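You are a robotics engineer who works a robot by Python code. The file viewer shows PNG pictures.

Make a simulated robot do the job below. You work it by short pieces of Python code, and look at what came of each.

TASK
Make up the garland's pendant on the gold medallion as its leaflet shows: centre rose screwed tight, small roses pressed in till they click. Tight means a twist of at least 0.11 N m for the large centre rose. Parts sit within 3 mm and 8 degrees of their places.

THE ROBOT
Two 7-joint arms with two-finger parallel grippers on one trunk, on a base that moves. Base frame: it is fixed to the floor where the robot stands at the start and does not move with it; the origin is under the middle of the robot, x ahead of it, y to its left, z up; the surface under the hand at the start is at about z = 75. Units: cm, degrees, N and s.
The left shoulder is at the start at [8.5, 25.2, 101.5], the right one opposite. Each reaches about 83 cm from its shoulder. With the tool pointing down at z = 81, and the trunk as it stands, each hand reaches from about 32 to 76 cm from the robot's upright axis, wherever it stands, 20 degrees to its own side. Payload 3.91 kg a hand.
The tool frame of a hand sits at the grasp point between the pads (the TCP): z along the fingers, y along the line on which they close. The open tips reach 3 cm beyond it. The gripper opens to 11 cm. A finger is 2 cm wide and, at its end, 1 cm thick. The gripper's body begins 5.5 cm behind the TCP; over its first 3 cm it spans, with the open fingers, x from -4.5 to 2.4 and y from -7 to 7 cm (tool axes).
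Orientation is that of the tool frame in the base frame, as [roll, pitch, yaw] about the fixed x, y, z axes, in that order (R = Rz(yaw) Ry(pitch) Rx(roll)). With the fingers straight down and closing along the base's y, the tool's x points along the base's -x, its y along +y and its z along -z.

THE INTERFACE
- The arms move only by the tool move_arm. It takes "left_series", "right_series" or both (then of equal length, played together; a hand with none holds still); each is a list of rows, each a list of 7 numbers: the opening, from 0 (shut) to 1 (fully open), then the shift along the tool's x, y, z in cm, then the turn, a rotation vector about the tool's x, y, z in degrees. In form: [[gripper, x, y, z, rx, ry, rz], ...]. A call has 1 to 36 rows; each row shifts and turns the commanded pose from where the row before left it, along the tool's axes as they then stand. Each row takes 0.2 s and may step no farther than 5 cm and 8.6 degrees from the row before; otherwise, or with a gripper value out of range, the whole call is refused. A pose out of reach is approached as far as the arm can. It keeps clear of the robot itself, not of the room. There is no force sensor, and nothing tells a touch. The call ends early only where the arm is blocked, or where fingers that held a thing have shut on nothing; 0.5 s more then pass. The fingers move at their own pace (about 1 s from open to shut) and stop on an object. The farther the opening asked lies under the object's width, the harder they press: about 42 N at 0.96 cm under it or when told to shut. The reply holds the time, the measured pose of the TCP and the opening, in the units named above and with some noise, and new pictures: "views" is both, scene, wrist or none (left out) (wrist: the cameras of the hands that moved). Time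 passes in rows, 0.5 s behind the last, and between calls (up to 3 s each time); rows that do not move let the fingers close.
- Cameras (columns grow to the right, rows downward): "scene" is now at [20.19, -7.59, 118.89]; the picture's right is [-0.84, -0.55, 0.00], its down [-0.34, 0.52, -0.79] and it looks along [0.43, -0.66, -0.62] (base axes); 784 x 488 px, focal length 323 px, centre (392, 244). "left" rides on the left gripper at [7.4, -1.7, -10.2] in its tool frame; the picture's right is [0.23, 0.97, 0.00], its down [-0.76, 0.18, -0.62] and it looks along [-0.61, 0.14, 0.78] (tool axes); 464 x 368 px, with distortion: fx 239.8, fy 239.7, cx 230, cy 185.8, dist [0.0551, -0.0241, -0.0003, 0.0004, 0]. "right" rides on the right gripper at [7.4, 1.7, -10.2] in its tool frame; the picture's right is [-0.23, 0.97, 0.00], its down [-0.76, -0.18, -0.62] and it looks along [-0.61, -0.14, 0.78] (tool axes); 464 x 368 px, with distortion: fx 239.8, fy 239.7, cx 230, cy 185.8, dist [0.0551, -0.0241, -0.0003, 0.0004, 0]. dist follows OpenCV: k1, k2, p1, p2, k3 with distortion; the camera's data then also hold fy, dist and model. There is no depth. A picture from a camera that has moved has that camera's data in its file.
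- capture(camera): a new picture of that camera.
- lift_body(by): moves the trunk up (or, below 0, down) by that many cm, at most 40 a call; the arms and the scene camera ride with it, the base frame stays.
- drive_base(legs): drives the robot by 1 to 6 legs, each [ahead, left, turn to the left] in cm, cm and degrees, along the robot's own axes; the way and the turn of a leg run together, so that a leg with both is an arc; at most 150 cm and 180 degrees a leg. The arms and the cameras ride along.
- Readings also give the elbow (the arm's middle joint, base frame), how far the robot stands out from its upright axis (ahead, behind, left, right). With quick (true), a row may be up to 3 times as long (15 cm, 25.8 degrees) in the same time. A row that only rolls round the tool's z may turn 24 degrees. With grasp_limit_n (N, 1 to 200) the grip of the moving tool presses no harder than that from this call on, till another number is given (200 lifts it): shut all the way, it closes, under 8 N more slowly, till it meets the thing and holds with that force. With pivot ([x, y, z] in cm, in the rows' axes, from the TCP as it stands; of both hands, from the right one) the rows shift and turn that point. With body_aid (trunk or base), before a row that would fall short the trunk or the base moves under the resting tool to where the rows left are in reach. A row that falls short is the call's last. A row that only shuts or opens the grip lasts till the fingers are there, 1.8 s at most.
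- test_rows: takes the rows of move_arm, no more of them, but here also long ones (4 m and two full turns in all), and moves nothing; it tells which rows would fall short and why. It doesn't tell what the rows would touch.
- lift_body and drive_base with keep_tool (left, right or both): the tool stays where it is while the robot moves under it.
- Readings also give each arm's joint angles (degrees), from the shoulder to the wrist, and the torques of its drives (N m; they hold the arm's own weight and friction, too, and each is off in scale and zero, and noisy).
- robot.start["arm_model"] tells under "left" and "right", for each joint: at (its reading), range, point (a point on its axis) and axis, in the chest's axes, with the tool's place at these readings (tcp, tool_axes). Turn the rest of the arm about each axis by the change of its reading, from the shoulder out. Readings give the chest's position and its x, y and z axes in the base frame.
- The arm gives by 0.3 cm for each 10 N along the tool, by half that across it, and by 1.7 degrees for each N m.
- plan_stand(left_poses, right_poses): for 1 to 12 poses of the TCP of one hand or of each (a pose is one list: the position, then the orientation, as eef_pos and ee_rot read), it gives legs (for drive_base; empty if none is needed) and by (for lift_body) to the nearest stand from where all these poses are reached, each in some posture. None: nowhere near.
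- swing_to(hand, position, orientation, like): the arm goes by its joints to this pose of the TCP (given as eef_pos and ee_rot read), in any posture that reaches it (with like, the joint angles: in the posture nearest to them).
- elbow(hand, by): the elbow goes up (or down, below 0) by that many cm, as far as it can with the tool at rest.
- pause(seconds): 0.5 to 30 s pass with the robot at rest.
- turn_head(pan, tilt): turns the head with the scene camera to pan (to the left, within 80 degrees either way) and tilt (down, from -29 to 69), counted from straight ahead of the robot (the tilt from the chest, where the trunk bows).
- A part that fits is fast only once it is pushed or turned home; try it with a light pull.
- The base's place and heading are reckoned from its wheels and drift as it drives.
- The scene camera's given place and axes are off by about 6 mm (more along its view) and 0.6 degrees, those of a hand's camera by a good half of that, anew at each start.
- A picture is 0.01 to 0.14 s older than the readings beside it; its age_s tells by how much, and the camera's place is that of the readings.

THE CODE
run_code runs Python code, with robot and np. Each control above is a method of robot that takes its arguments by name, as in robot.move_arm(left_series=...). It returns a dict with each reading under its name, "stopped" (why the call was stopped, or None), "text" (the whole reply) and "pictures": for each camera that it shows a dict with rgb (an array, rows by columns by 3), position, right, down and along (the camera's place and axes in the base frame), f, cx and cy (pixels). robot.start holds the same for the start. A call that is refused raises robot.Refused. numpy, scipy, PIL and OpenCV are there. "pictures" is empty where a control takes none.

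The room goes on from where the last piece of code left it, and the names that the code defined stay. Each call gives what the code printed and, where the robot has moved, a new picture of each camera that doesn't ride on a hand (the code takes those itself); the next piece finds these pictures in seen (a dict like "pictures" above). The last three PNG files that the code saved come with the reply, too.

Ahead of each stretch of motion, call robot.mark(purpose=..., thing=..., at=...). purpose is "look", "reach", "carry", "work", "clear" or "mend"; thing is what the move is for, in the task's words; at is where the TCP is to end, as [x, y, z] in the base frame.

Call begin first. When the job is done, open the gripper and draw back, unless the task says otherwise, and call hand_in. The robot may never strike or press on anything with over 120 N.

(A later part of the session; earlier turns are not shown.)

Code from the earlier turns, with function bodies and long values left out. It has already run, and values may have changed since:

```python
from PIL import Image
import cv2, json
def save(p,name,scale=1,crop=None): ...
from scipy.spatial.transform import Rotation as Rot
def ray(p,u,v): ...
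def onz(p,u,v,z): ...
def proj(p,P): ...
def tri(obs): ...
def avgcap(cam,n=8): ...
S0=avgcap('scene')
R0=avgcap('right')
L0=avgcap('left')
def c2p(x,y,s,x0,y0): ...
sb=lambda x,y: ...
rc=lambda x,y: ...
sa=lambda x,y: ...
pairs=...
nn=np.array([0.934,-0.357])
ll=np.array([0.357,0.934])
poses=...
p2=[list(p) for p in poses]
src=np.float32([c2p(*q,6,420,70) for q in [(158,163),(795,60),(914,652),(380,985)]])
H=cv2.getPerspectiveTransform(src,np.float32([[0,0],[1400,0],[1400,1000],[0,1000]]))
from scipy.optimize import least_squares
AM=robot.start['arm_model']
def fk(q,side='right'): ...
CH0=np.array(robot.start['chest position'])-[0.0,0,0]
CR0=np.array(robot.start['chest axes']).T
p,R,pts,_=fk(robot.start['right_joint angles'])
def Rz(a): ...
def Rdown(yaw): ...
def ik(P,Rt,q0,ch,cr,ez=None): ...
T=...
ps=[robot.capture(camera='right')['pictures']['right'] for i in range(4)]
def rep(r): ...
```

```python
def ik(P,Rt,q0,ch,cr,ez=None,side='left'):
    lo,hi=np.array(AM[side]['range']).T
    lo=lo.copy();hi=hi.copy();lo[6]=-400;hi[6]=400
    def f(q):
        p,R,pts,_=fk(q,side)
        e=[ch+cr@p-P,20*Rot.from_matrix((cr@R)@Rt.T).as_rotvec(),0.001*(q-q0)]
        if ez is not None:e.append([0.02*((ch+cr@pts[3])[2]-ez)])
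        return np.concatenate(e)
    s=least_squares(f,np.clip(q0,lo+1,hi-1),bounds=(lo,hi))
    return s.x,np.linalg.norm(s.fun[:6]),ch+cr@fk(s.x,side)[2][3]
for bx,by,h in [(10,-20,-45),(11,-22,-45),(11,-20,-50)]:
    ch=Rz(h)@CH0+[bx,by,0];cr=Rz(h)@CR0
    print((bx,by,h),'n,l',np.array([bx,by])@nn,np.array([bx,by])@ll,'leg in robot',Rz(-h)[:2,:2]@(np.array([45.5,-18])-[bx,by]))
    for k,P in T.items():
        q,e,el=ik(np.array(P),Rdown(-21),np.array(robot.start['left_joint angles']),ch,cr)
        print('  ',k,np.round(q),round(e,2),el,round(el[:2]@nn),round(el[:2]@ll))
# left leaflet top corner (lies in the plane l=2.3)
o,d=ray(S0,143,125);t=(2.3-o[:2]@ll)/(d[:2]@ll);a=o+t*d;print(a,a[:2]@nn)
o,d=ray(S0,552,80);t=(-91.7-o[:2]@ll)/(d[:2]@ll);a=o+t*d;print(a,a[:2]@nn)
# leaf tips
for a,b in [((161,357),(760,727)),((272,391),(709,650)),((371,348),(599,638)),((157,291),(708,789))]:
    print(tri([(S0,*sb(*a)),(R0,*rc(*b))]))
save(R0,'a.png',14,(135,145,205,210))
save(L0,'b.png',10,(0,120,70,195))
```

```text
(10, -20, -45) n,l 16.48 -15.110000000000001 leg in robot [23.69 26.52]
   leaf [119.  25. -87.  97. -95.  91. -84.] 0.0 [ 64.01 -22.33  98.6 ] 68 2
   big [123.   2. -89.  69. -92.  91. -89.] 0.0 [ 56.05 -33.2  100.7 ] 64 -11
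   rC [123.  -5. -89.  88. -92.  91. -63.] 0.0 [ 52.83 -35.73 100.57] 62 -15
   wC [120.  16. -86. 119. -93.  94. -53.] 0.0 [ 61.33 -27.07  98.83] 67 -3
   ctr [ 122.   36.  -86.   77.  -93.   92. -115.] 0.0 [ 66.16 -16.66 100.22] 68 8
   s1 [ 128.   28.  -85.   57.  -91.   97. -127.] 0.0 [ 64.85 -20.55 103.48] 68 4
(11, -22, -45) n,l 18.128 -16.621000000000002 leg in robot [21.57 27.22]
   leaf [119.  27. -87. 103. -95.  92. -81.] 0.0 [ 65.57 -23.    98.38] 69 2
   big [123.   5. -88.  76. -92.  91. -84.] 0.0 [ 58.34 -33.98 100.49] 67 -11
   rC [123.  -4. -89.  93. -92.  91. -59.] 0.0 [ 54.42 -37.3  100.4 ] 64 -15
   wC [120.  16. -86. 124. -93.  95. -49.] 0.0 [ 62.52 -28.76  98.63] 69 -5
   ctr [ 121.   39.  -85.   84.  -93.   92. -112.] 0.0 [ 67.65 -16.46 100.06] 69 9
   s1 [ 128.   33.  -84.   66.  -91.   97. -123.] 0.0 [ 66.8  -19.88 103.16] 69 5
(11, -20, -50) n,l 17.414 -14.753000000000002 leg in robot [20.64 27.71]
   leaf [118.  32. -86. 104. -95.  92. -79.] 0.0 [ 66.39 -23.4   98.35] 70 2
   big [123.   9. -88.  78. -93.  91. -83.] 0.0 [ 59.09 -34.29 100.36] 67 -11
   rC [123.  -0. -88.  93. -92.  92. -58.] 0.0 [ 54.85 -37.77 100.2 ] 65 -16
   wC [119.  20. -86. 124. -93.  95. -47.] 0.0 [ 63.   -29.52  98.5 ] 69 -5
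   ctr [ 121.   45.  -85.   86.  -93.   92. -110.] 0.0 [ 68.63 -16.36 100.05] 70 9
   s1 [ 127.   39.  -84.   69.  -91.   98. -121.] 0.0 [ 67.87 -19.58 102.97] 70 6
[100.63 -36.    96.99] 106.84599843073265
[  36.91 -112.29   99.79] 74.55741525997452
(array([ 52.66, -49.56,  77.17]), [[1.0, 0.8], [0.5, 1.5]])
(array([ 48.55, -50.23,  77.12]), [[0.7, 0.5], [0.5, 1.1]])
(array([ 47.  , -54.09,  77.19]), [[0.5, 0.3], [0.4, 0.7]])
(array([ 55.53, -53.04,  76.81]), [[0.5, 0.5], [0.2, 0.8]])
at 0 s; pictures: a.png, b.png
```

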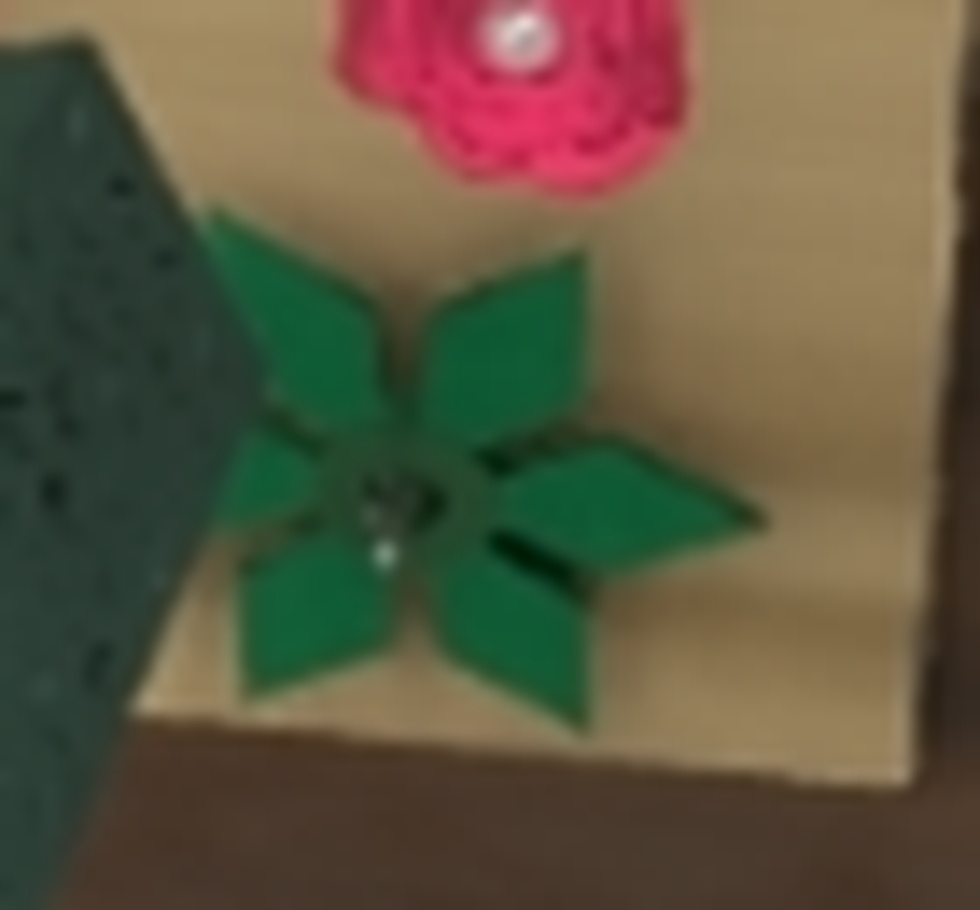

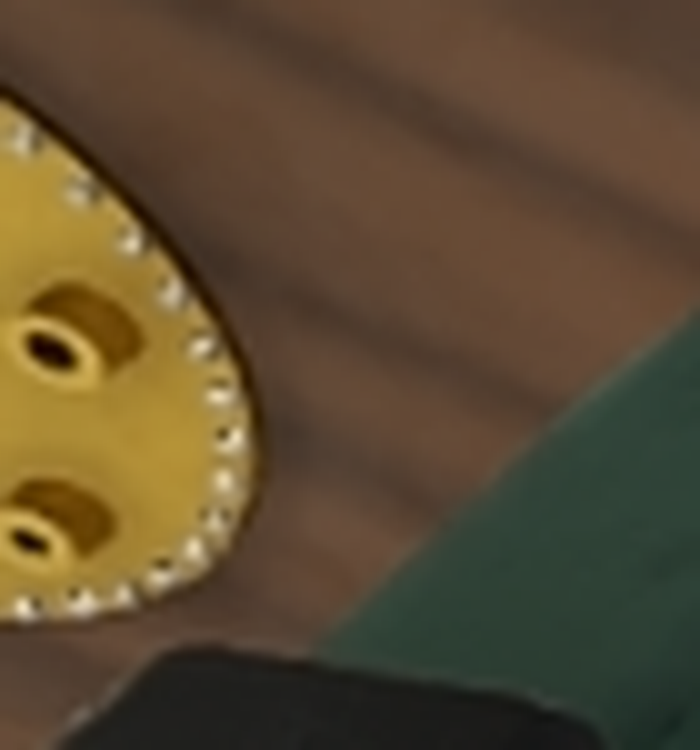

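```python
robot.mark(purpose='reach',thing='leaf star on the parts tray',at=[37.7,-54.6,107.7])
r=robot.drive_base(legs=[[18.7,-15.3,-48]])
print(r['text'])
robot.mark(purpose='look',thing='gold medallion, parts tray and leaflet',at=list(r['left_eef_pos']))
r=robot.turn_head(pan=0,tilt=54)
print(r['text'])
S1=avgcap('scene');L1=avgcap('left');R1=avgcap('right');st=r
save(S1,'a.png',2);save(L1,'b.png',2);save(R1,'c.png',2)
```

```text
t: 2.7
left_eef_pos: [36.84, -55.44, 107.87]
left_ee_rot: [-180.0, -0.1, 130.9]
left_grip_width: 11.02
left_joint angles: [145.0, 4.9, -69.4, 85.5, -70.1, 112.6, -91.7]
left_joint torques: [18.04, 3.67, 7.1, -0.76, -0.01, -0.13, 0.17]
left_elbow: [55.5, -34.54, 113.8]
right_eef_pos: [5.55, -75.5, 98.48]
right_ee_rot: [180.0, 0.1, 130.9]
right_grip_width: 10.97
right_joint angles: [35.1, 114.2, 16.5, 122.3, 119.1, -90.0, 35.8]
right_joint torques: [6.01, 11.7, 8.36, -3.14, 0.07, -0.01, -0.03]
right_elbow: [-23.95, -65.9, 116.03]
trunk travel left (down, up): [-27.5, 24.0]
robot x, y, heading: [10.61, -21.29, -48.9]
stands out: [48.7, 31.9, 32.1, 63.1]
chest position: [14.9, -26.35, 102.61]
chest axes: [[0.5367, -0.6199, -0.5725], [0.7559, 0.6547, -0.0003], [0.3749, -0.4326, 0.8199]]
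head pan, tilt: [-56.7, 38.1]
t: 4.4
left_eef_pos: [36.67, -55.62, 107.56]
left_ee_rot: [-180.0, -0.1, 130.9]
left_grip_width: 11.02
left_joint angles: [145.0, 4.9, -69.3, 85.5, -70.2, 112.6, -91.7]
left_joint torques: [18.73, 2.93, 6.84, -0.93, 0.04, -0.05, 0.12]
left_elbow: [55.51, -34.64, 114.03]
right_eef_pos: [5.46, -75.45, 98.5]
right_ee_rot: [180.0, 0.1, 130.9]
right_grip_width: 10.97
right_joint angles: [35.1, 114.3, 16.5, 122.3, 119.1, -90.0, 35.8]
right_joint torques: [6.94, 11.34, 8.04, -2.87, 0.07, -0.02, -0.04]
right_elbow: [-23.95, -65.9, 116.03]
trunk travel left (down, up): [-27.5, 24.0]
robot x, y, heading: [10.61, -21.32, -48.9]
stands out: [48.7, 31.9, 32.0, 63.2]
chest position: [14.88, -26.37, 102.7]
chest axes: [[0.5364, -0.6199, -0.5726], [0.7562, 0.6544, 0.0], [0.3747, -0.433, 0.8198]]
head pan, tilt: [0.0, 53.9]
at 4 s; pictures: scene, a.png, b.png, c.png
```

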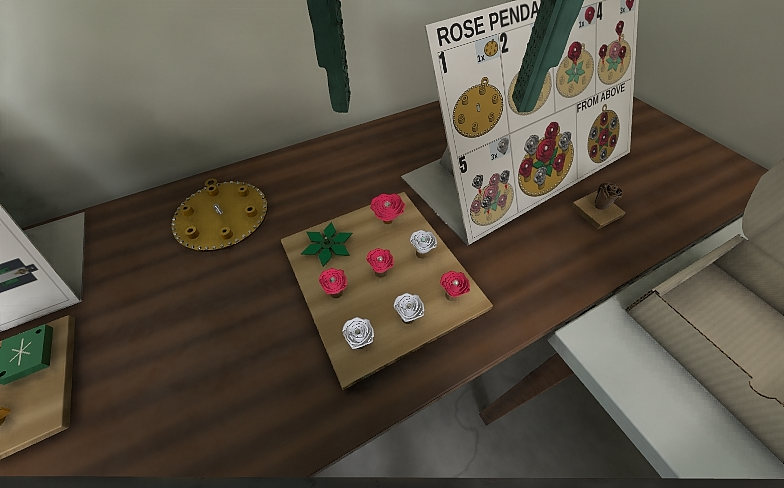

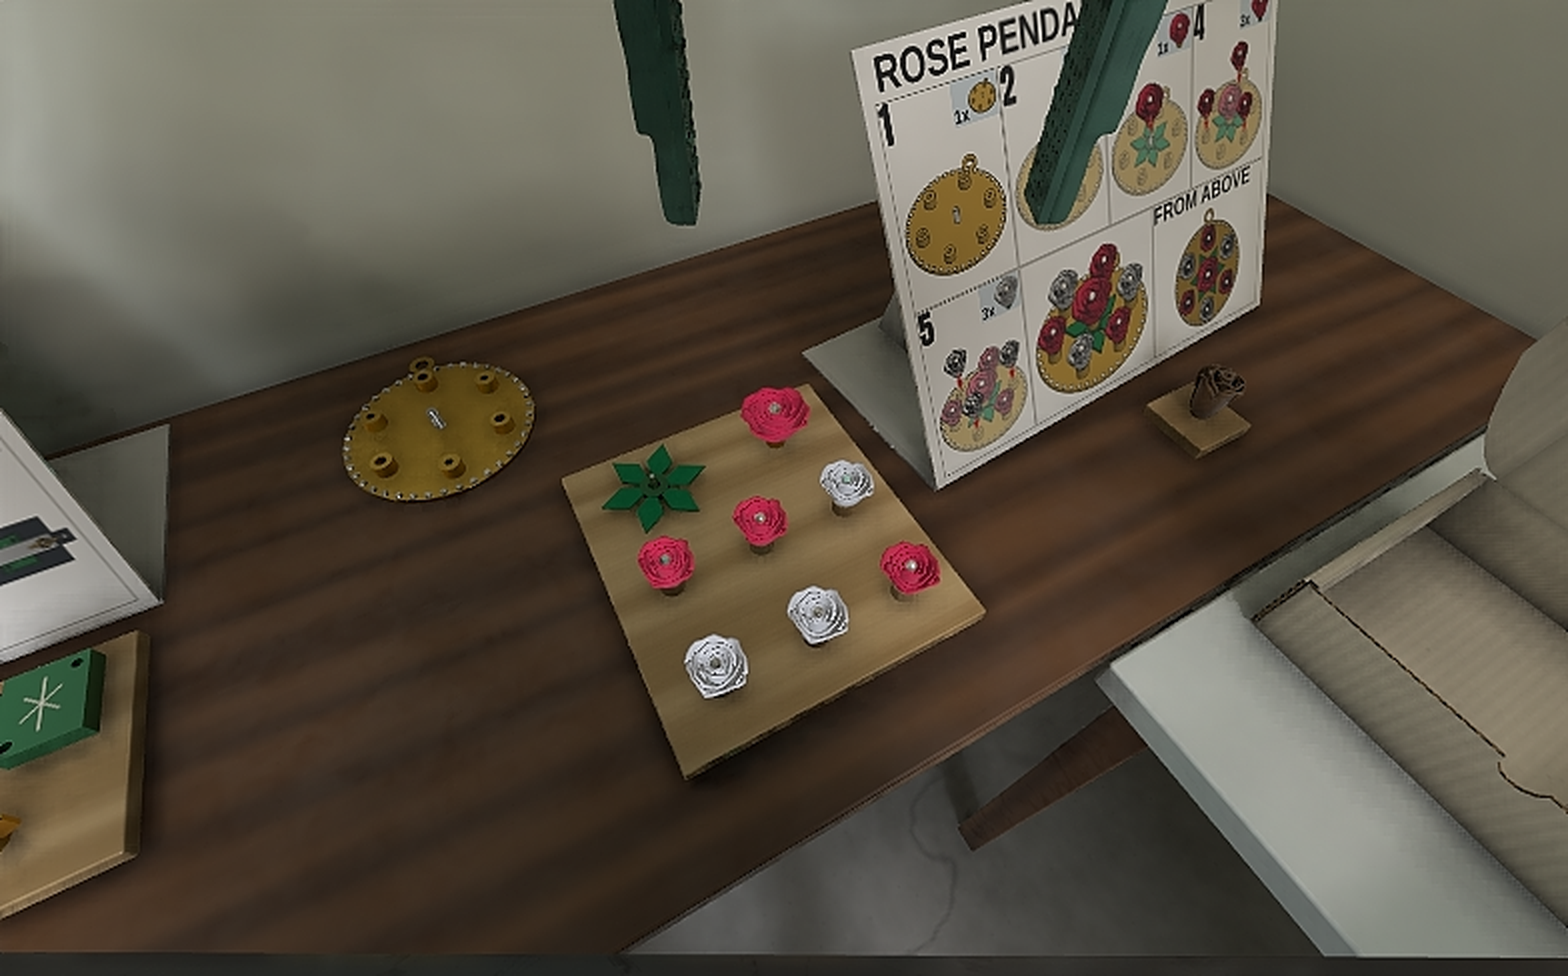

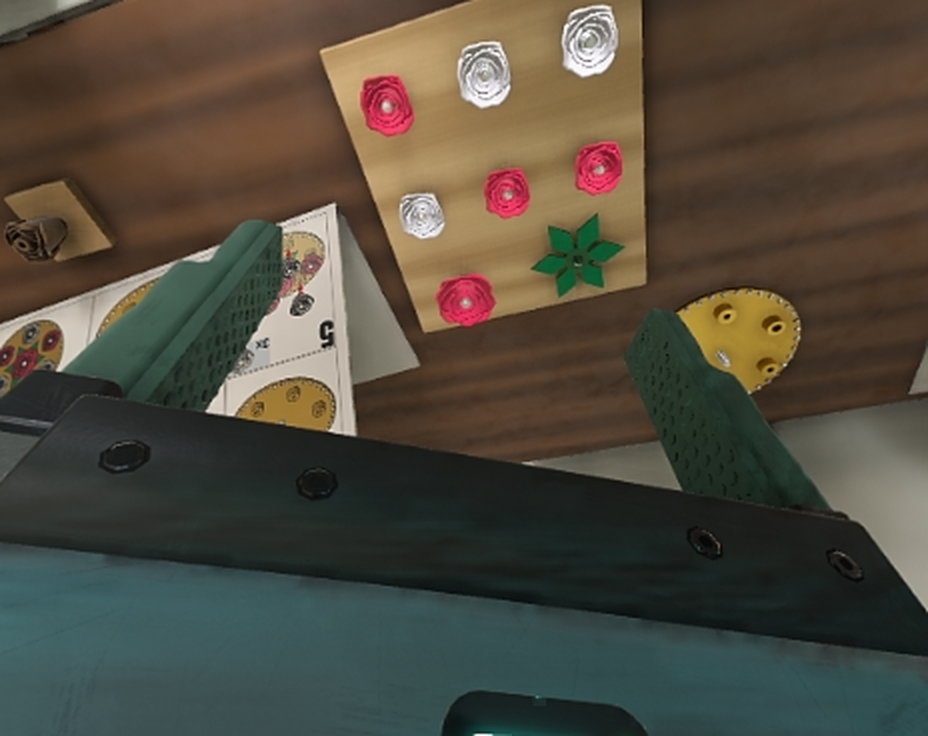

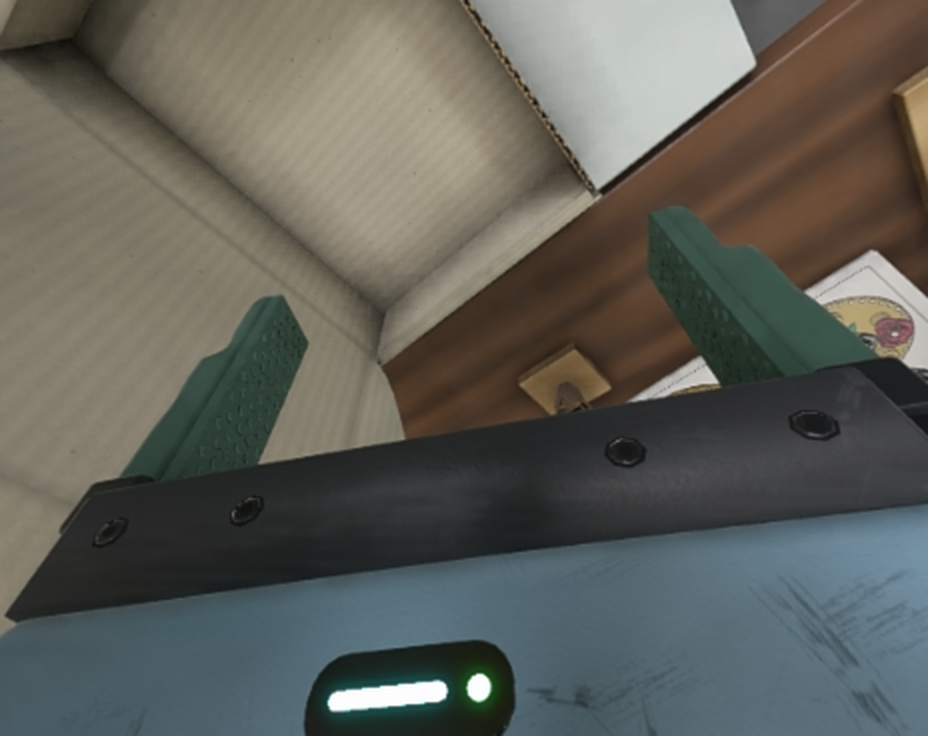

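```python
def Rof(e): return Rot.from_euler('xyz',e,degrees=True).as_matrix()
def camR(p): return np.stack([p['right'],p['down'],p['along']],1)
np.set_printoptions(precision=3)
for p,s in [(L0,robot.start),(L1,st)]:
    R=Rof(s['left_ee_rot']);print(R.T@(p['position']-s['left_eef_pos']),(R.T@camR(p)).T.ravel())
for p,s in [(R0,robot.start),(R1,st)]:
    R=Rof(s['right_ee_rot']);print(R.T@(p['position']-s['right_eef_pos']),(R.T@camR(p)).T.ravel())
q=robot.capture(camera='left')['pictures']['left'];print(q['position'],L1['position'],q['along'],L1['along'])
print(S1['position'],seen['scene']['position'],st['left_joint angles'])
save(S1,'a.png',5,(270,180,500,400));save(L1,'b.png',6,(155,0,335,175));save(S1,'c.png',10,(165,170,275,258))
```

```text
[  7.412  -1.442 -10.175] [ 0.228  0.974  0.002 -0.762  0.179 -0.622 -0.606  0.14   0.783]
[  7.502  -1.508 -10.317] [ 0.225  0.974  0.    -0.76   0.176 -0.626 -0.61   0.141  0.78 ]
[  7.382   1.752 -10.156] [-0.226  0.974 -0.001 -0.762 -0.178 -0.622 -0.607 -0.14   0.783]
[  7.283   1.958 -10.083] [-0.227  0.974 -0.002 -0.762 -0.178 -0.623 -0.607 -0.14   0.783]
[ 30.63 -50.95 117.89] [ 30.63 -50.95 117.89] [ 0.505 -0.368 -0.781] [ 0.505 -0.368 -0.781]
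[ 25.39 -38.52 116.56] [ 25.39 -38.52 116.56] [145.0, 4.9, -69.3, 85.5, -70.2, 112.6, -91.7]
at 4 s; pictures: a.png, b.png, c.png
```

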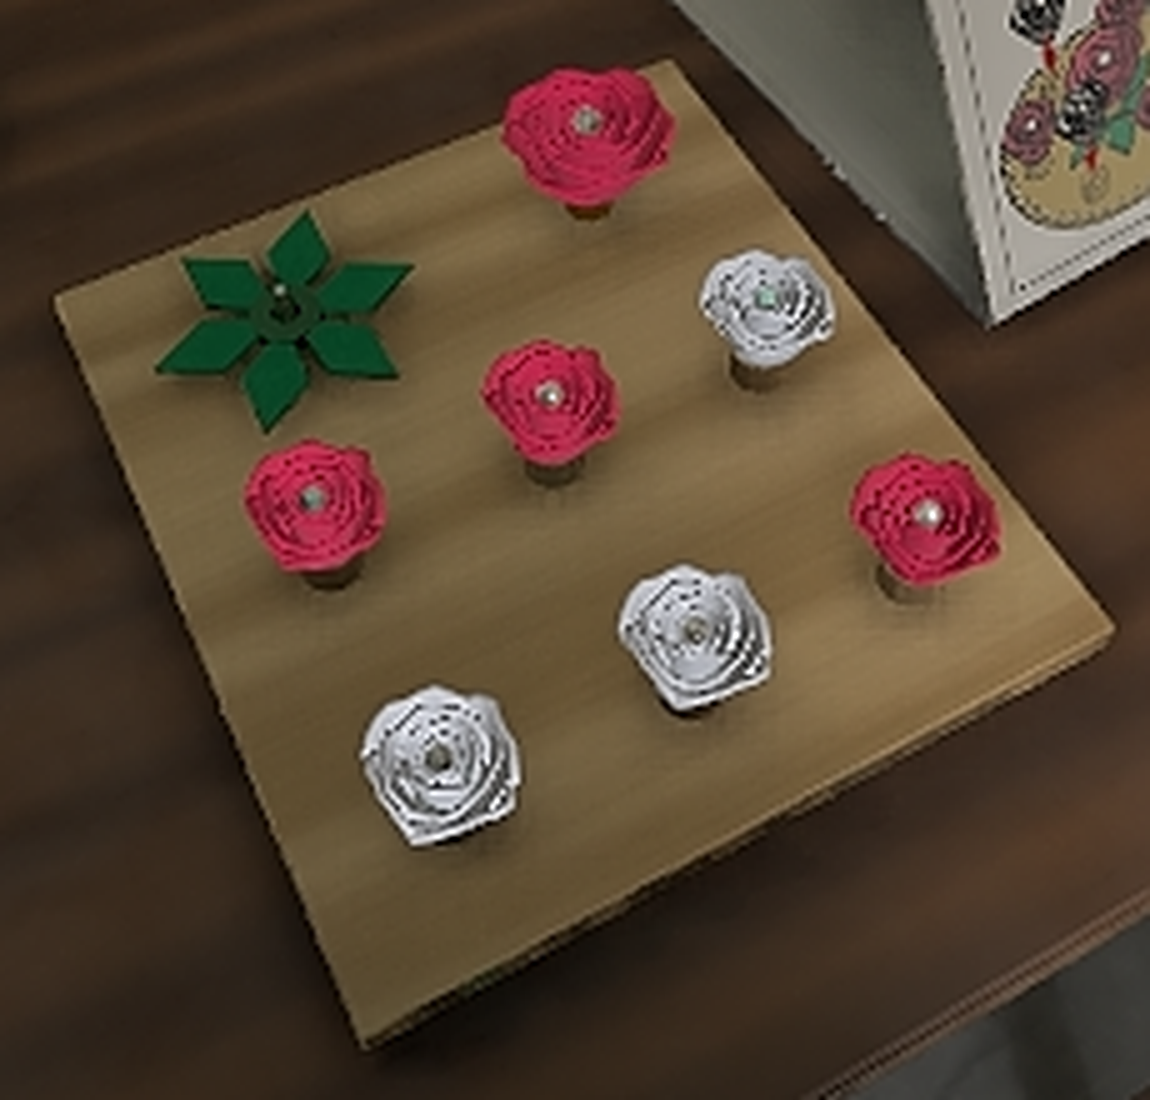

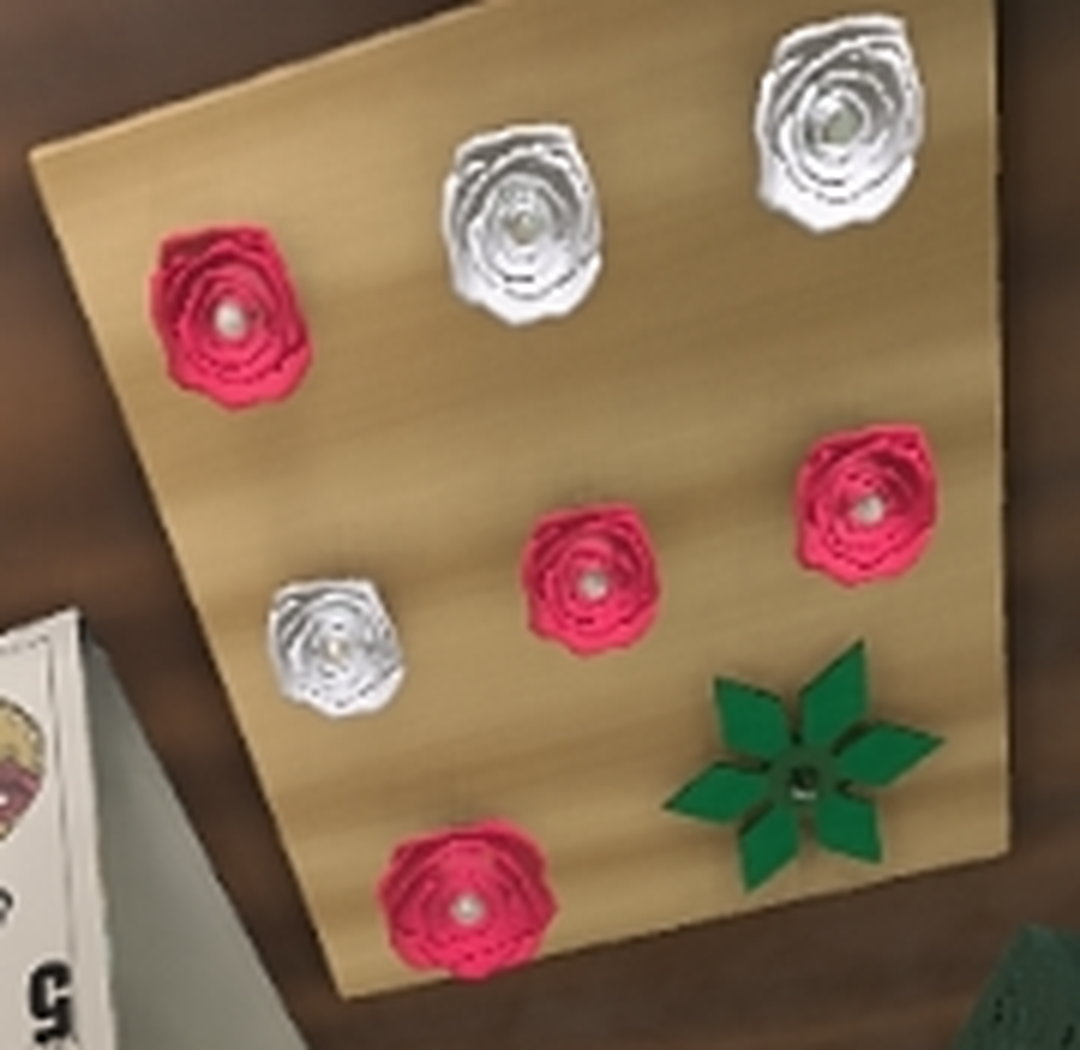

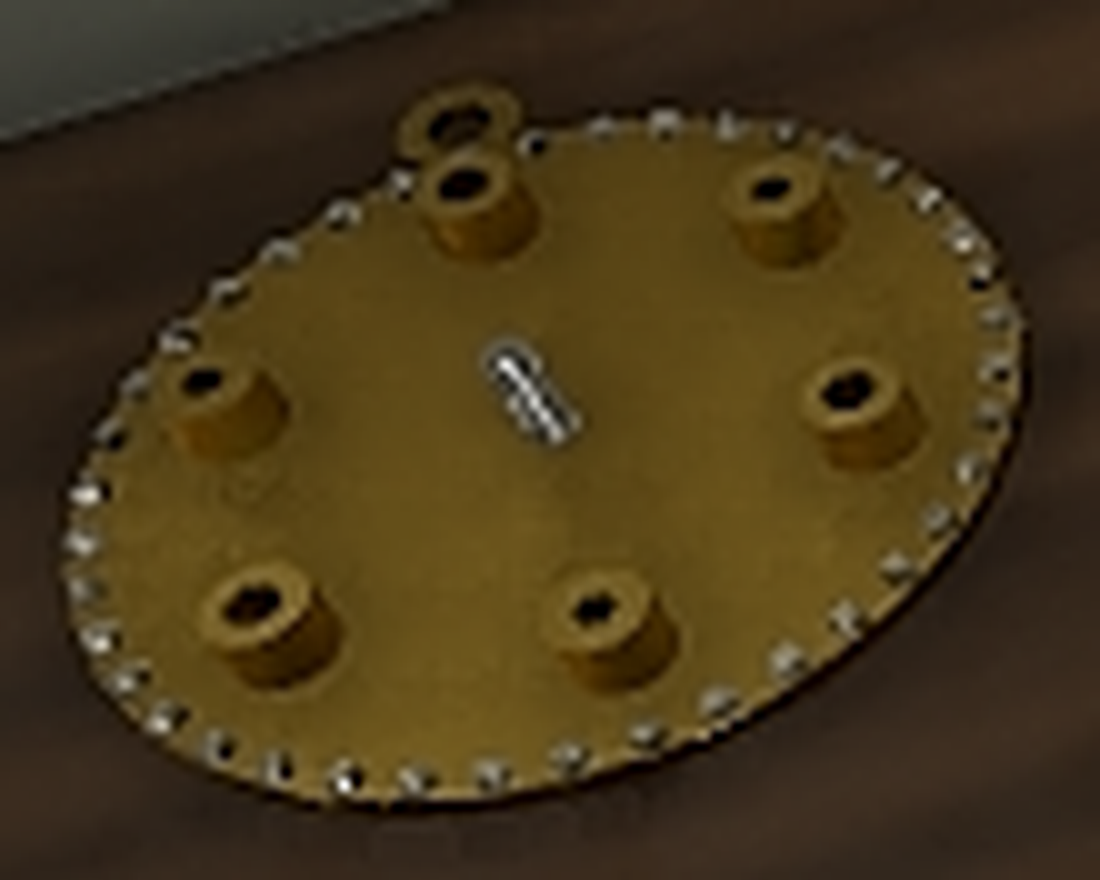

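```python
Rt0=CR0@np.array(AM['left']['tool_axes']).T
def orth(M):
    U,_,Vt=np.linalg.svd(M);return U@Vt
RM=orth(orth(Rt0).T@camR(L0)); TM=np.array([7.4,-1.7,-10.2])
print(RM.T, Rot.from_matrix(orth(Rt0)).as_euler('xyz',degrees=True))
RMr=orth(orth(CR0@np.array(AM['right']['tool_axes']).T).T@camR(R0));print(RMr.T)
def tool_of(p):
    R=orth(camR(p))@RM.T; return p['position']-R@TM,R
print(tool_of(L0),tool_of(L1))
def toolcam(dt=np.zeros(3),dr=np.zeros(3)):
    p={k:v for k,v in L0.items() if k!='rgb'};R=Rot.from_rotvec(np.radians(dr)).as_matrix()@RM
    p.update(position=TM+dt,right=R[:,0],down=R[:,1],along=R[:,2]);return p
from PIL import ImageDraw
def show(p,name,s,crop,pts=None,lines=None,gamma=1.0):
    a=(np.clip(np.asarray(p['rgb'],float)/255,0,1)**gamma*255).astype(np.uint8)
    im=Image.fromarray(a).crop(crop);im=im.resize((im.width*s,im.height*s),Image.BICUBIC);d=ImageDraw.Draw(im)
    f=lambda u:((u[0]-crop[0]+0.5)*s-0.5,(u[1]-crop[1]+0.5)*s-0.5)
    if pts is not None:
        for u in pts:
            x,y=f(u);d.line([x-5,y,x+5,y],fill=(0,255,255));d.line([x,y-5,x,y+5],fill=(0,255,255))
    if lines is not None:
        for L in lines: d.line([f(u) for u in L],fill=(255,255,0))
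    if name: im.save(name)
    return im
tc=toolcam()
def fl(w,tc):
    out=[]
    for s in (-1,1):
        out.append(proj(tc,[[1,s*w/2,-3],[1,s*w/2,3],[-1,s*w/2,3],[-1,s*w/2,-3]]))
        out.append(proj(tc,[[1,s*w/2,3],[1,s*(w/2+1),3],[1,s*(w/2+1),1]]))
    return out
show(L1,'a.png',9,(40,100,160,215),lines=fl(11.02,tc),gamma=0.7)
show(L0,'b.png',9,(300,145,420,265),lines=fl(11.02,tc),gamma=0.7)
show(S1,'c.png',4,(290,0,600,130),gamma=0.6)
```

```text
[[ 0.227  0.974  0.   ]
 [-0.761  0.178 -0.623]
 [-0.607  0.142  0.782]] [-179.995   -0.003 -179.977]
[[-0.227  0.974  0.001]
 [-0.762 -0.177 -0.623]
 [-0.607 -0.142  0.782]]
(array([ 43.109,  -2.528, 107.699]), array([[-1., -0., -0.],
       [-0.,  1., -0.],
       [ 0., -0., -1.]])) (array([ 36.769, -55.454, 107.706]), array([[-0.653,  0.757,  0.002],
       [ 0.757,  0.653, -0.001],
       [-0.002,  0.001, -1.   ]]))
at 4 s; pictures: a.png, b.png, c.png
```

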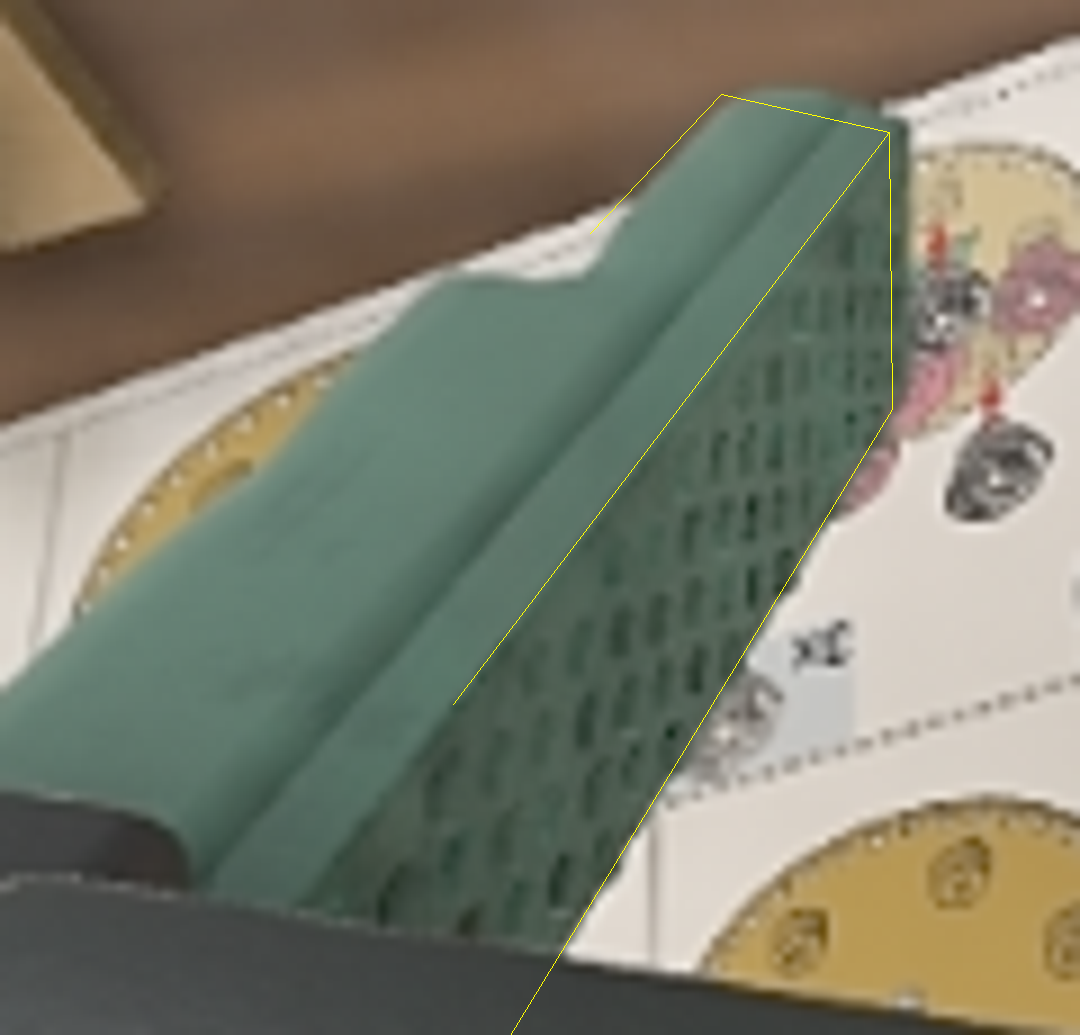

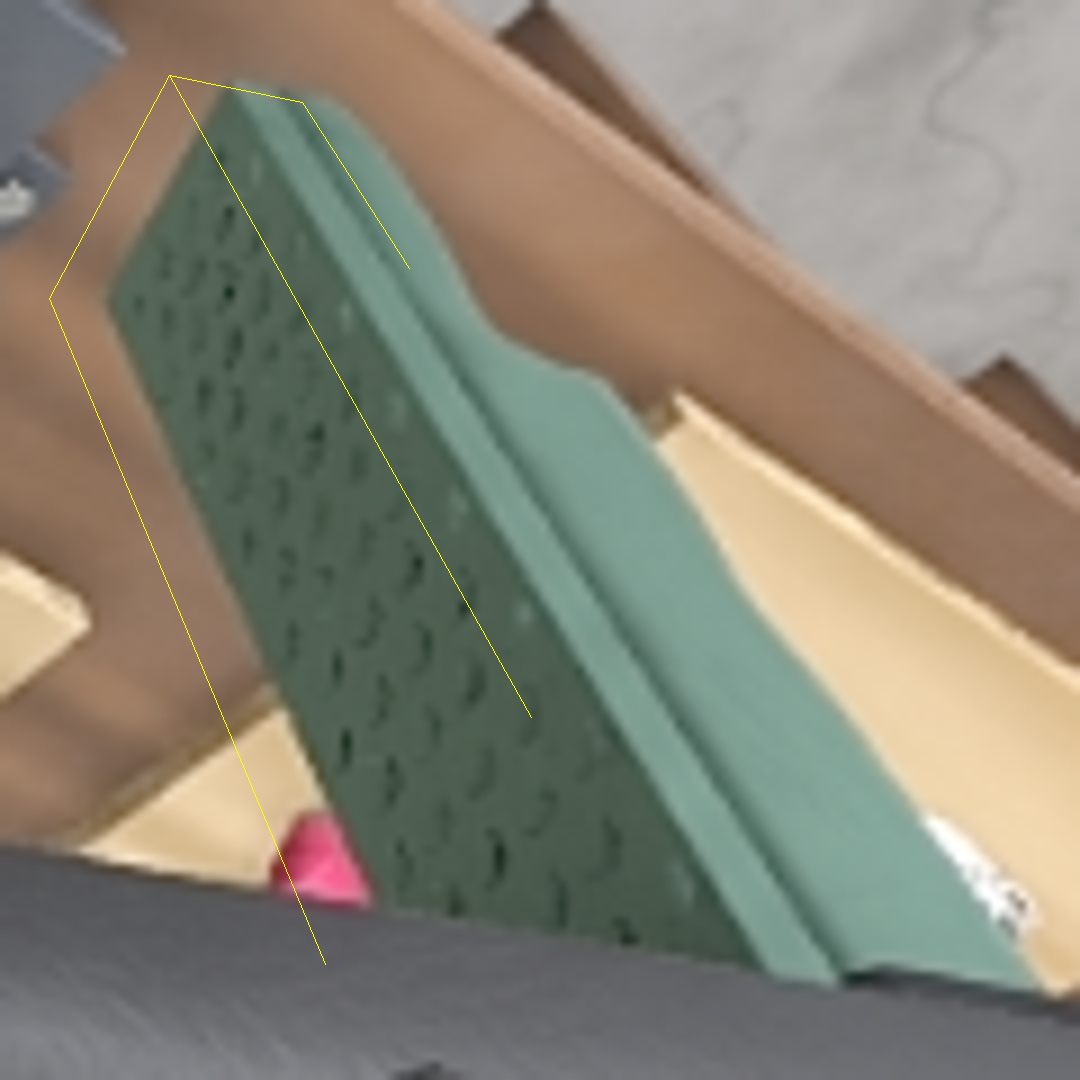

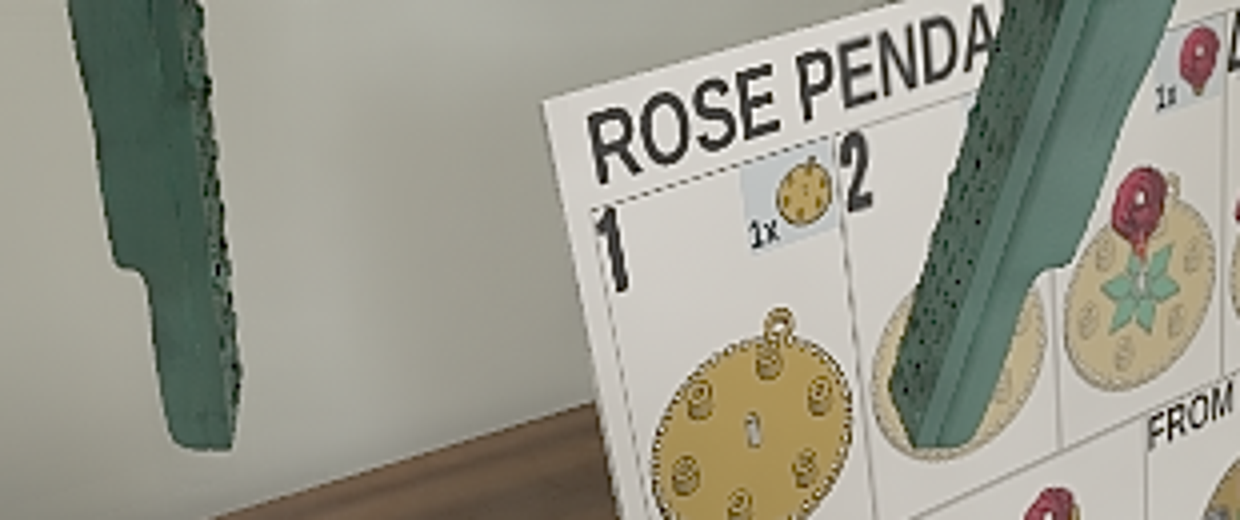

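```python
FR={'S0':S0,'R0':R0,'L0':L0,'S1':S1,'L1':L1}
OBS=[]
def add(fr,crop,s,d,sig=0.4):
    for k,(x,y) in d.items():
        u,v=c2p(x,y,s,crop[0],crop[1]); OBS[:]=[o for o in OBS if not(o[0]==fr and o[1]==k)]; OBS.append((fr,k,u,v,sig))
add('S0',(345,185),6,{k:v[0] for k,v in pairs.items() if k!='wA'})
add('R0',(0,0),4,{k:v[1] for k,v in pairs.items()})
add('S0',(255,195),10,{'s1':(368,203),'s2':(602,187),'s3':(705,292),'s4':(565,422),'s5':(310,438),'s6':(215,323)})
add('S0',(345,185),6,{'t1':(161,357),'t2':(272,391),'t3':(371,348),'t0':(157,291)},0.7)
add('R0',(135,145),14,{'t1':(770,522),'t2':(587,244),'t3':(205,200),'t0':(590,736),'t5':(245,704),'peg':(384,552)},0.6)
add('S1',(270,180),5,{'big':(587,121),'wA':(767,298),'rA':(549,394),'rB':(313,497),'rC':(928,513),'wB':(694,628),'wC':(438,757),'c1':(364,1043),'c2':(1114,624),'c3':(55,299),'c4':(669,59),'peg':(280,290)})
add('S1',(270,180),5,{'t0':(181,256),'t1':(153,370),'t2':(265,432),'t3':(400,378),'t4':(416,265),'t5':(308,209)},0.6)
add('S1',(165,170),10,{'s1':(463,184),'s2':(771,189),'s3':(848,390),'s4':(595,609),'s5':(252,604),'s6':(201,381),'loop':(460,125)},0.25)
add('L1',(155,0),6,{'big':(466,908),'wA':(335,652),'rA':(593,584),'rB':(867,508),'rC':(231,318),'wB':(522,224),'wC':(839,124),'c2':(29,157),'c3':(1010,850),'c4':(343,1000),'peg':(804,795)})
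add('L1',(155,0),6,{'t0':(881,865),'t1':(947,741),'t2':(863,637),'t3':(714,676),'t4':(662,806),'t5':(747,894)},0.6)
add('L0',(0,120),10,{'s5':(50,350),'s6':(28,540)})
FING=[(-1,1,11.02,*c2p(908,120,9,40,100)),(-1,-1,11.02,*c2p(909,395,9,40,100)),(1,1,11.02,*c2p(232,82,9,300,145)),(1,-1,11.02,*c2p(106,305,9,300,145))]
def dark_centroid(p,u,v,r=4):
    g=np.asarray(p['rgb'],float)[...,:2].mean(2)
    for it in range(3):
        x0,y0=int(round(u)),int(round(v));ys,xs=np.mgrid[y0-r-1:y0+r+2,x0-r-1:x0+r+2]
        w=g[ys,xs];m=(xs-u)**2+(ys-v)**2<=r*r
        hi=np.percentile(w[m],80);lo=w[m].min()
        k=np.clip((hi-0.3*(hi-lo)-w)/(0.4*(hi-lo)),0,1)*m
        u,v=(k*xs).sum()/k.sum(),(k*ys).sum()/k.sum()
    return u,v,k.sum()
for k,uv in {'s4':(363,158),'s5':(387.5,163.5),'s6':(385,185)}.items():
    u,v,a=dark_centroid(L1,*uv,3);OBS.append(('L1',k,u,v,0.3));print(k,u,v,a)
def withpose(p,pos,R):
    q=dict(p);q.update(position=pos,right=R[:,0],down=R[:,1],along=R[:,2]);return q
def rv(a): return Rot.from_rotvec(np.radians(a)).as_matrix()
MNT=np.zeros(6);SCN=np.zeros(6)
def calL(p,m=None):
    m=MNT if m is None else m
    t,R=tool_of(p);return withpose(p,t+R@(TM+m[:3]),R@rv(m[3:])@RM)
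def calG(p,m): return withpose(p,p['position']+m[:3],rv(m[3:])@orth(camR(p)))
def calS(p): return calG(p,SCN)
PT={}
EXTRA=[]
def BA(verbose=True):
    global MNT,SCN,COV
    cnt={}
    for o in OBS: cnt[o[1]]=cnt.get(o[1],0)+1
    names=[k for k in cnt if cnt[k]>1]
    for k in names:
        if k not in PT: PT[k]=tri([(FR[o[0]],o[2],o[3]) for o in OBS if o[1]==k])[0]
    byf={}
    for o in OBS:
        if o[1] in names: byf.setdefault(o[0],[]).append(o)
    byf={f:(np.array([names.index(o[1]) for o in L]),np.array([o[2:4] for o in L]),np.array([o[4] for o in L]),[o[1] for o in L]) for f,L in byf.items()}
    def res(x,det=False):
        m=x[:6];s=x[6:12];s0=x[12:18];r0=x[18:24];od=x[24:27];P=x[27:].reshape(-1,3)
        e=[m[:3]/0.3,m[3:]/0.3,s[:3]/0.7,s[3:]/0.6,s0[:3]/0.7,s0[3:]/0.6,r0[:3]/0.3,r0[3:]/0.3,od/1.0]
        for f,(ix,uv,sg,nm) in byf.items():
            p=FR[f]
            c=calL(p,m) if f[0]=='L' else calG(p,{'S0':s0,'R0':r0}.get(f,s))
            if f in('S0','R0','L0'): c=withpose(c,Rz(od[2])@c['position']+[od[0],od[1],0],Rz(od[2])@camR(c))
            d=proj(c,P[ix])-uv
            if det: print(f,'rms',round(float(np.sqrt((d**2).mean())),2),[(n,np.round(q,1).tolist()) for n,q in zip(nm,d) if np.abs(q).max()>0.8])
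            e.append((d/sg[:,None]).ravel())
        tc=toolcam(m[:3],m[3:])
        d=np.array([proj(tc,[sx,sy*w/2,3])[0]-[u,v] for sy,sx,w,u,v in FING])
        if det: print('fing',d.round(1).tolist())
        e.append(d.ravel()/0.8)
        for fn in EXTRA: e.append(fn(dict(zip(names,P)),m,s))
        return np.concatenate(e)
    x0=np.concatenate([MNT,SCN,np.zeros(15)]+[PT[k] for k in names])
    sol=least_squares(res,x0,loss='soft_l1',f_scale=2)
    x=sol.x;MNT=x[:6].copy();SCN=x[6:12].copy()
    COV=np.linalg.inv(sol.jac.T@sol.jac);sd=np.sqrt(np.diag(COV))
    for i,k in enumerate(names): PT[k]=x[27+3*i:30+3*i].copy()
    res(x,True)
    print('mount',MNT,'+-',sd[:6]);print('scene',SCN,'odo',x[24:27])
    if verbose:
        for i,k in enumerate(names): print(k,PT[k],sd[27+3*i:30+3*i].round(2))
BA()
```

```text
s4 363.07589019637214 157.85257892486806 6.14243272253316
s5 387.90251184081325 163.7305890082597 11.42583732057416
s6 384.83100641448874 184.44286478489053 5.305794210903141
S0 rms 0.17 []
R0 rms 0.21 []
S1 rms 0.18 []
L1 rms 0.16 []
L0 rms 0.06 []
fing [[0.1, -0.3], [0.1, 0.9], [0.0, -0.6], [-0.4, 0.2]]
mount [-0.3   -0.151  0.33   0.288  0.11  -0.092] +- [0.067 0.059 0.066 0.15  0.251 0.191]
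scene [ 0.01  -0.001 -0.111 -0.008 -0.315  0.034] odo [ 0.503 -0.297  0.067]
big [ 48.504 -63.865  80.208] [0.28 0.19 0.46]
rA [ 42.823 -55.817  79.823] [0.2  0.11 0.46]
rB [ 45.319 -49.371  79.806] [0.22 0.11 0.45]
rC [ 32.872 -59.347  80.038] [0.11 0.14 0.47]
wB [ 35.337 -52.915  80.024] [0.12 0.1  0.46]
wC [ 37.843 -46.48   79.925] [0.14 0.12 0.45]
c1 [ 35.719 -41.268  75.977] [0.14 0.17 0.51]
c2 [ 27.871 -61.822  76.375] [0.12 0.17 0.53]
c3 [ 58.748 -50.065  76.194] [0.38 0.15 0.48]
wA [ 40.22  -62.251  79.939] [0.18 0.18 0.48]
s1 [ 77.097 -49.071  76.394] [0.64 0.21 0.5 ]
s2 [ 72.622 -52.489  76.589] [0.59 0.19 0.5 ]
s3 [ 67.549 -50.588  76.559] [0.51 0.18 0.49]
s4 [ 66.717 -45.241  76.455] [0.47 0.19 0.47]
s5 [ 71.012 -41.742  76.405] [0.5  0.22 0.45]
s6 [ 76.162 -43.642  76.405] [0.57 0.22 0.47]
t1 [ 53.896 -50.197  76.674] [0.34 0.15 0.5 ]
t2 [ 49.603 -50.853  76.726] [0.29 0.14 0.51]
t3 [ 48.069 -54.796  76.694] [0.28 0.15 0.51]
t0 [ 56.668 -53.592  76.566] [0.39 0.16 0.52]
t5 [ 54.914 -57.437  76.86 ] [0.41 0.2  0.58]
peg [ 52.465 -54.298  77.749] [0.33 0.14 0.51]
c4 [ 50.922 -70.861  76.044] [0.41 0.38 0.68]
t4 [ 50.629 -58.058  76.894] [0.39 0.21 0.65]
at 4 s; pictures: none, as the robot has not moved
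```

```python
t,R=tool_of(L1)
CMD={'p':t.copy(),'R':R.copy(),'g':1.0}
def yawof(R): return np.degrees(np.arctan2(-R[1,0],-R[0,0]))
CMD['yaw']=yawof(R)
LOG=[]
def rows_from(poses):
    p,R=CMD['p'],CMD['R'];rows=[]
    for (q,yaw,g) in poses:
        Q=Rdown(yaw)
        rows.append([float(np.clip(g,0,1))]+[float(v) for v in R.T@(q-p)]+[float(v) for v in np.degrees(Rot.from_matrix(R.T@Q).as_rotvec())])
        p,R=q,Q
    return rows
def path(wps,step=3.0,astep=8.0,nmin=2,blend=2.5,gspan=(0,0.8)):
    # wps: list of (xyz, yaw or None); smooth corner blending, eased timing
    P=[np.r_[CMD['p'],CMD['yaw']]]
    for q,y in wps: P.append(np.r_[q,P[-1][3] if y is None else y])
    P=np.array(P);W=np.array([1,1,1,step/astep])
    D=[P[0]]
    for i in range(1,len(P)-1):
        a,b,c=P[i-1],P[i],P[i+1];la=np.linalg.norm((b-a)*W);lc=np.linalg.norm((c-b)*W)
        s=b+(a-b)*min(blend/la,0.45);e=b+(c-b)*min(blend/lc,0.45)
        for u in np.linspace(0,1,12): D.append((1-u)**2*s+2*u*(1-u)*b+u*u*e)
    D.append(P[-1]);D=np.array(D);dd=np.diff(D,axis=0)
    L=np.r_[0,np.cumsum(np.maximum(np.linalg.norm(dd[:,:3],axis=1)/step,np.abs(dd[:,3])/astep)+1e-9)]
    n=nmin
    while True:
        v=np.array([min(1,(i+1)/2.5,(n-i)/2.5) for i in range(n)])
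        if v.sum()>=L[-1]:break
        n+=1
    s=np.cumsum(v)/v.sum()*L[-1]
    return np.stack([np.interp(s,L,D[:,k]) for k in range(4)],1)
def run(poses,quiet=False,**kw):
    global st
    rows=rows_from(poses)
    r=robot.move_arm(left_series=rows,**kw);st=r
    CMD.update(p=np.array(poses[-1][0],float),yaw=poses[-1][1],R=Rdown(poses[-1][1]),g=poses[-1][2])
    t,R=tool_of(robot.capture(camera='left')['pictures']['left'])
    er=np.degrees(Rot.from_matrix(R@CMD['R'].T).as_rotvec())
    r['tcp']=t;r['err']=t-CMD['p'];r['rerr']=er;r['cmd']=dict(CMD);LOG.append(r)
    if not quiet or r['stopped']:
        print('t',r['t'],'stop',r['stopped'],'cmd',CMD['p'],round(CMD['yaw'],1),'err',r['err'],'rerr',er,'w',r['left_grip_width'],'\n   q',r['left_joint angles'],'tq',r['left_joint torques'])
    if r['stopped']: print(r['text']); raise RuntimeError('stopped')
    return r
def go(wps,g=None,gspan=(0,0.8),step=3.0,astep=8.0,nmin=2,blend=2.5,test=False,**kw):
    X=path(wps,step,astep,nmin,blend);n=len(X);g0=CMD['g'];g=g0 if g is None else g
    poses=[(X[i,:3],X[i,3],g0+(g-g0)*np.clip(((i+1)/n-gspan[0])/(gspan[1]-gspan[0]),0,1)) for i in range(n)]
    if test: print(n,robot.test_rows(left_series=rows_from(poses))['text']);return
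    return run(poses,**kw)
def grip(g,n=1,**kw): return run([(CMD['p'],CMD['yaw'],g)]*n,**kw)
def snap(name,scene=False):
    FR['L'+name]=avgcap('left',10);FR['L'+name]['w']=st['left_grip_width']
    if scene: FR['S'+name]=avgcap('scene',8)
    return FR['L'+name]
leafc=np.mean([PT['t%d'%i] for i in range(6)],0)
print(leafc,[round(np.degrees(np.arctan2(*(PT['t%d'%i]-leafc)[1::-1]))-60*i,1)%360 for i in range(6)])
robot.mark(purpose='reach',thing='leaf star',at=[52.3,-54.2,79.4])
go([([50.8,-54.3,93],-51),([52.3,-54.15,88],-51)],g=0.72,step=3.5)
p=snap('2',True);save(p,'a.png',3,(0,0,464,280))
```

```text
[ 52.297 -54.155  76.736] [np.float64(7.3), np.float64(8.0), np.float64(9.2), np.float64(8.600000000000023), np.float64(6.899999999999977), np.float64(8.600000000000023)]
t 6.5 stop None cmd [ 52.3  -54.15  88.  ] -51.0 err [-0.029  0.142 -0.183] rerr [0.214 0.052 0.147] w 7.99 
   q [131.4, 27.6, -89.5, 97.7, -83.7, 92.8, -111.4] tq [21.25, 0.08, 8.26, 0.21, -0.03, -0.06, 0.15]
at 7 s; pictures: scene, a.png
```

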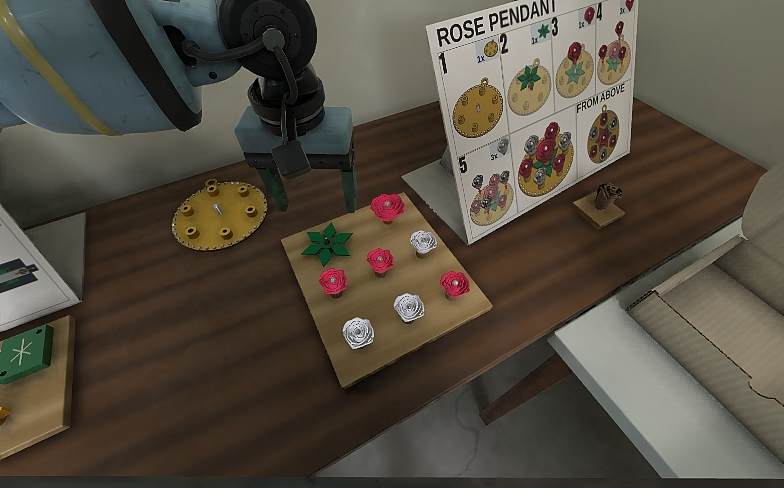

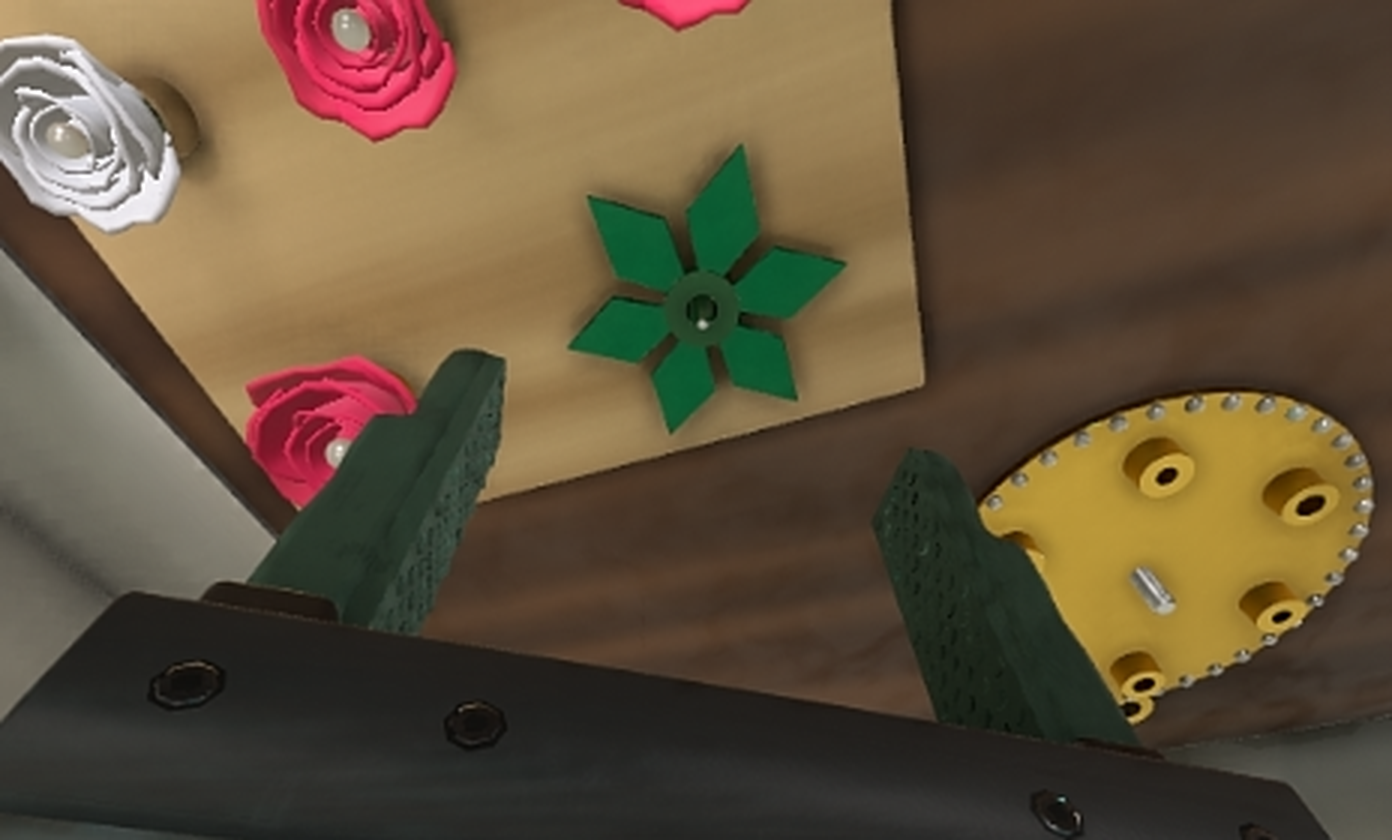

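```python
p=FR['L2']
show(p,'a.png',9,(180,40,320,155))
show(p,'b.png',9,(320,122,464,250),gamma=0.8)
show(p,'c.png',6,(0,0,190,185),gamma=0.9)
q=robot.capture(camera='left')['pictures']['left'];print(q['position']-p['position'],FR['S2']['position']-S1['position'])
```

```text
[-0.  0.  0.] [-0.02  0.02  0.08]
at 7 s; pictures: a.png, b.png, c.png
```

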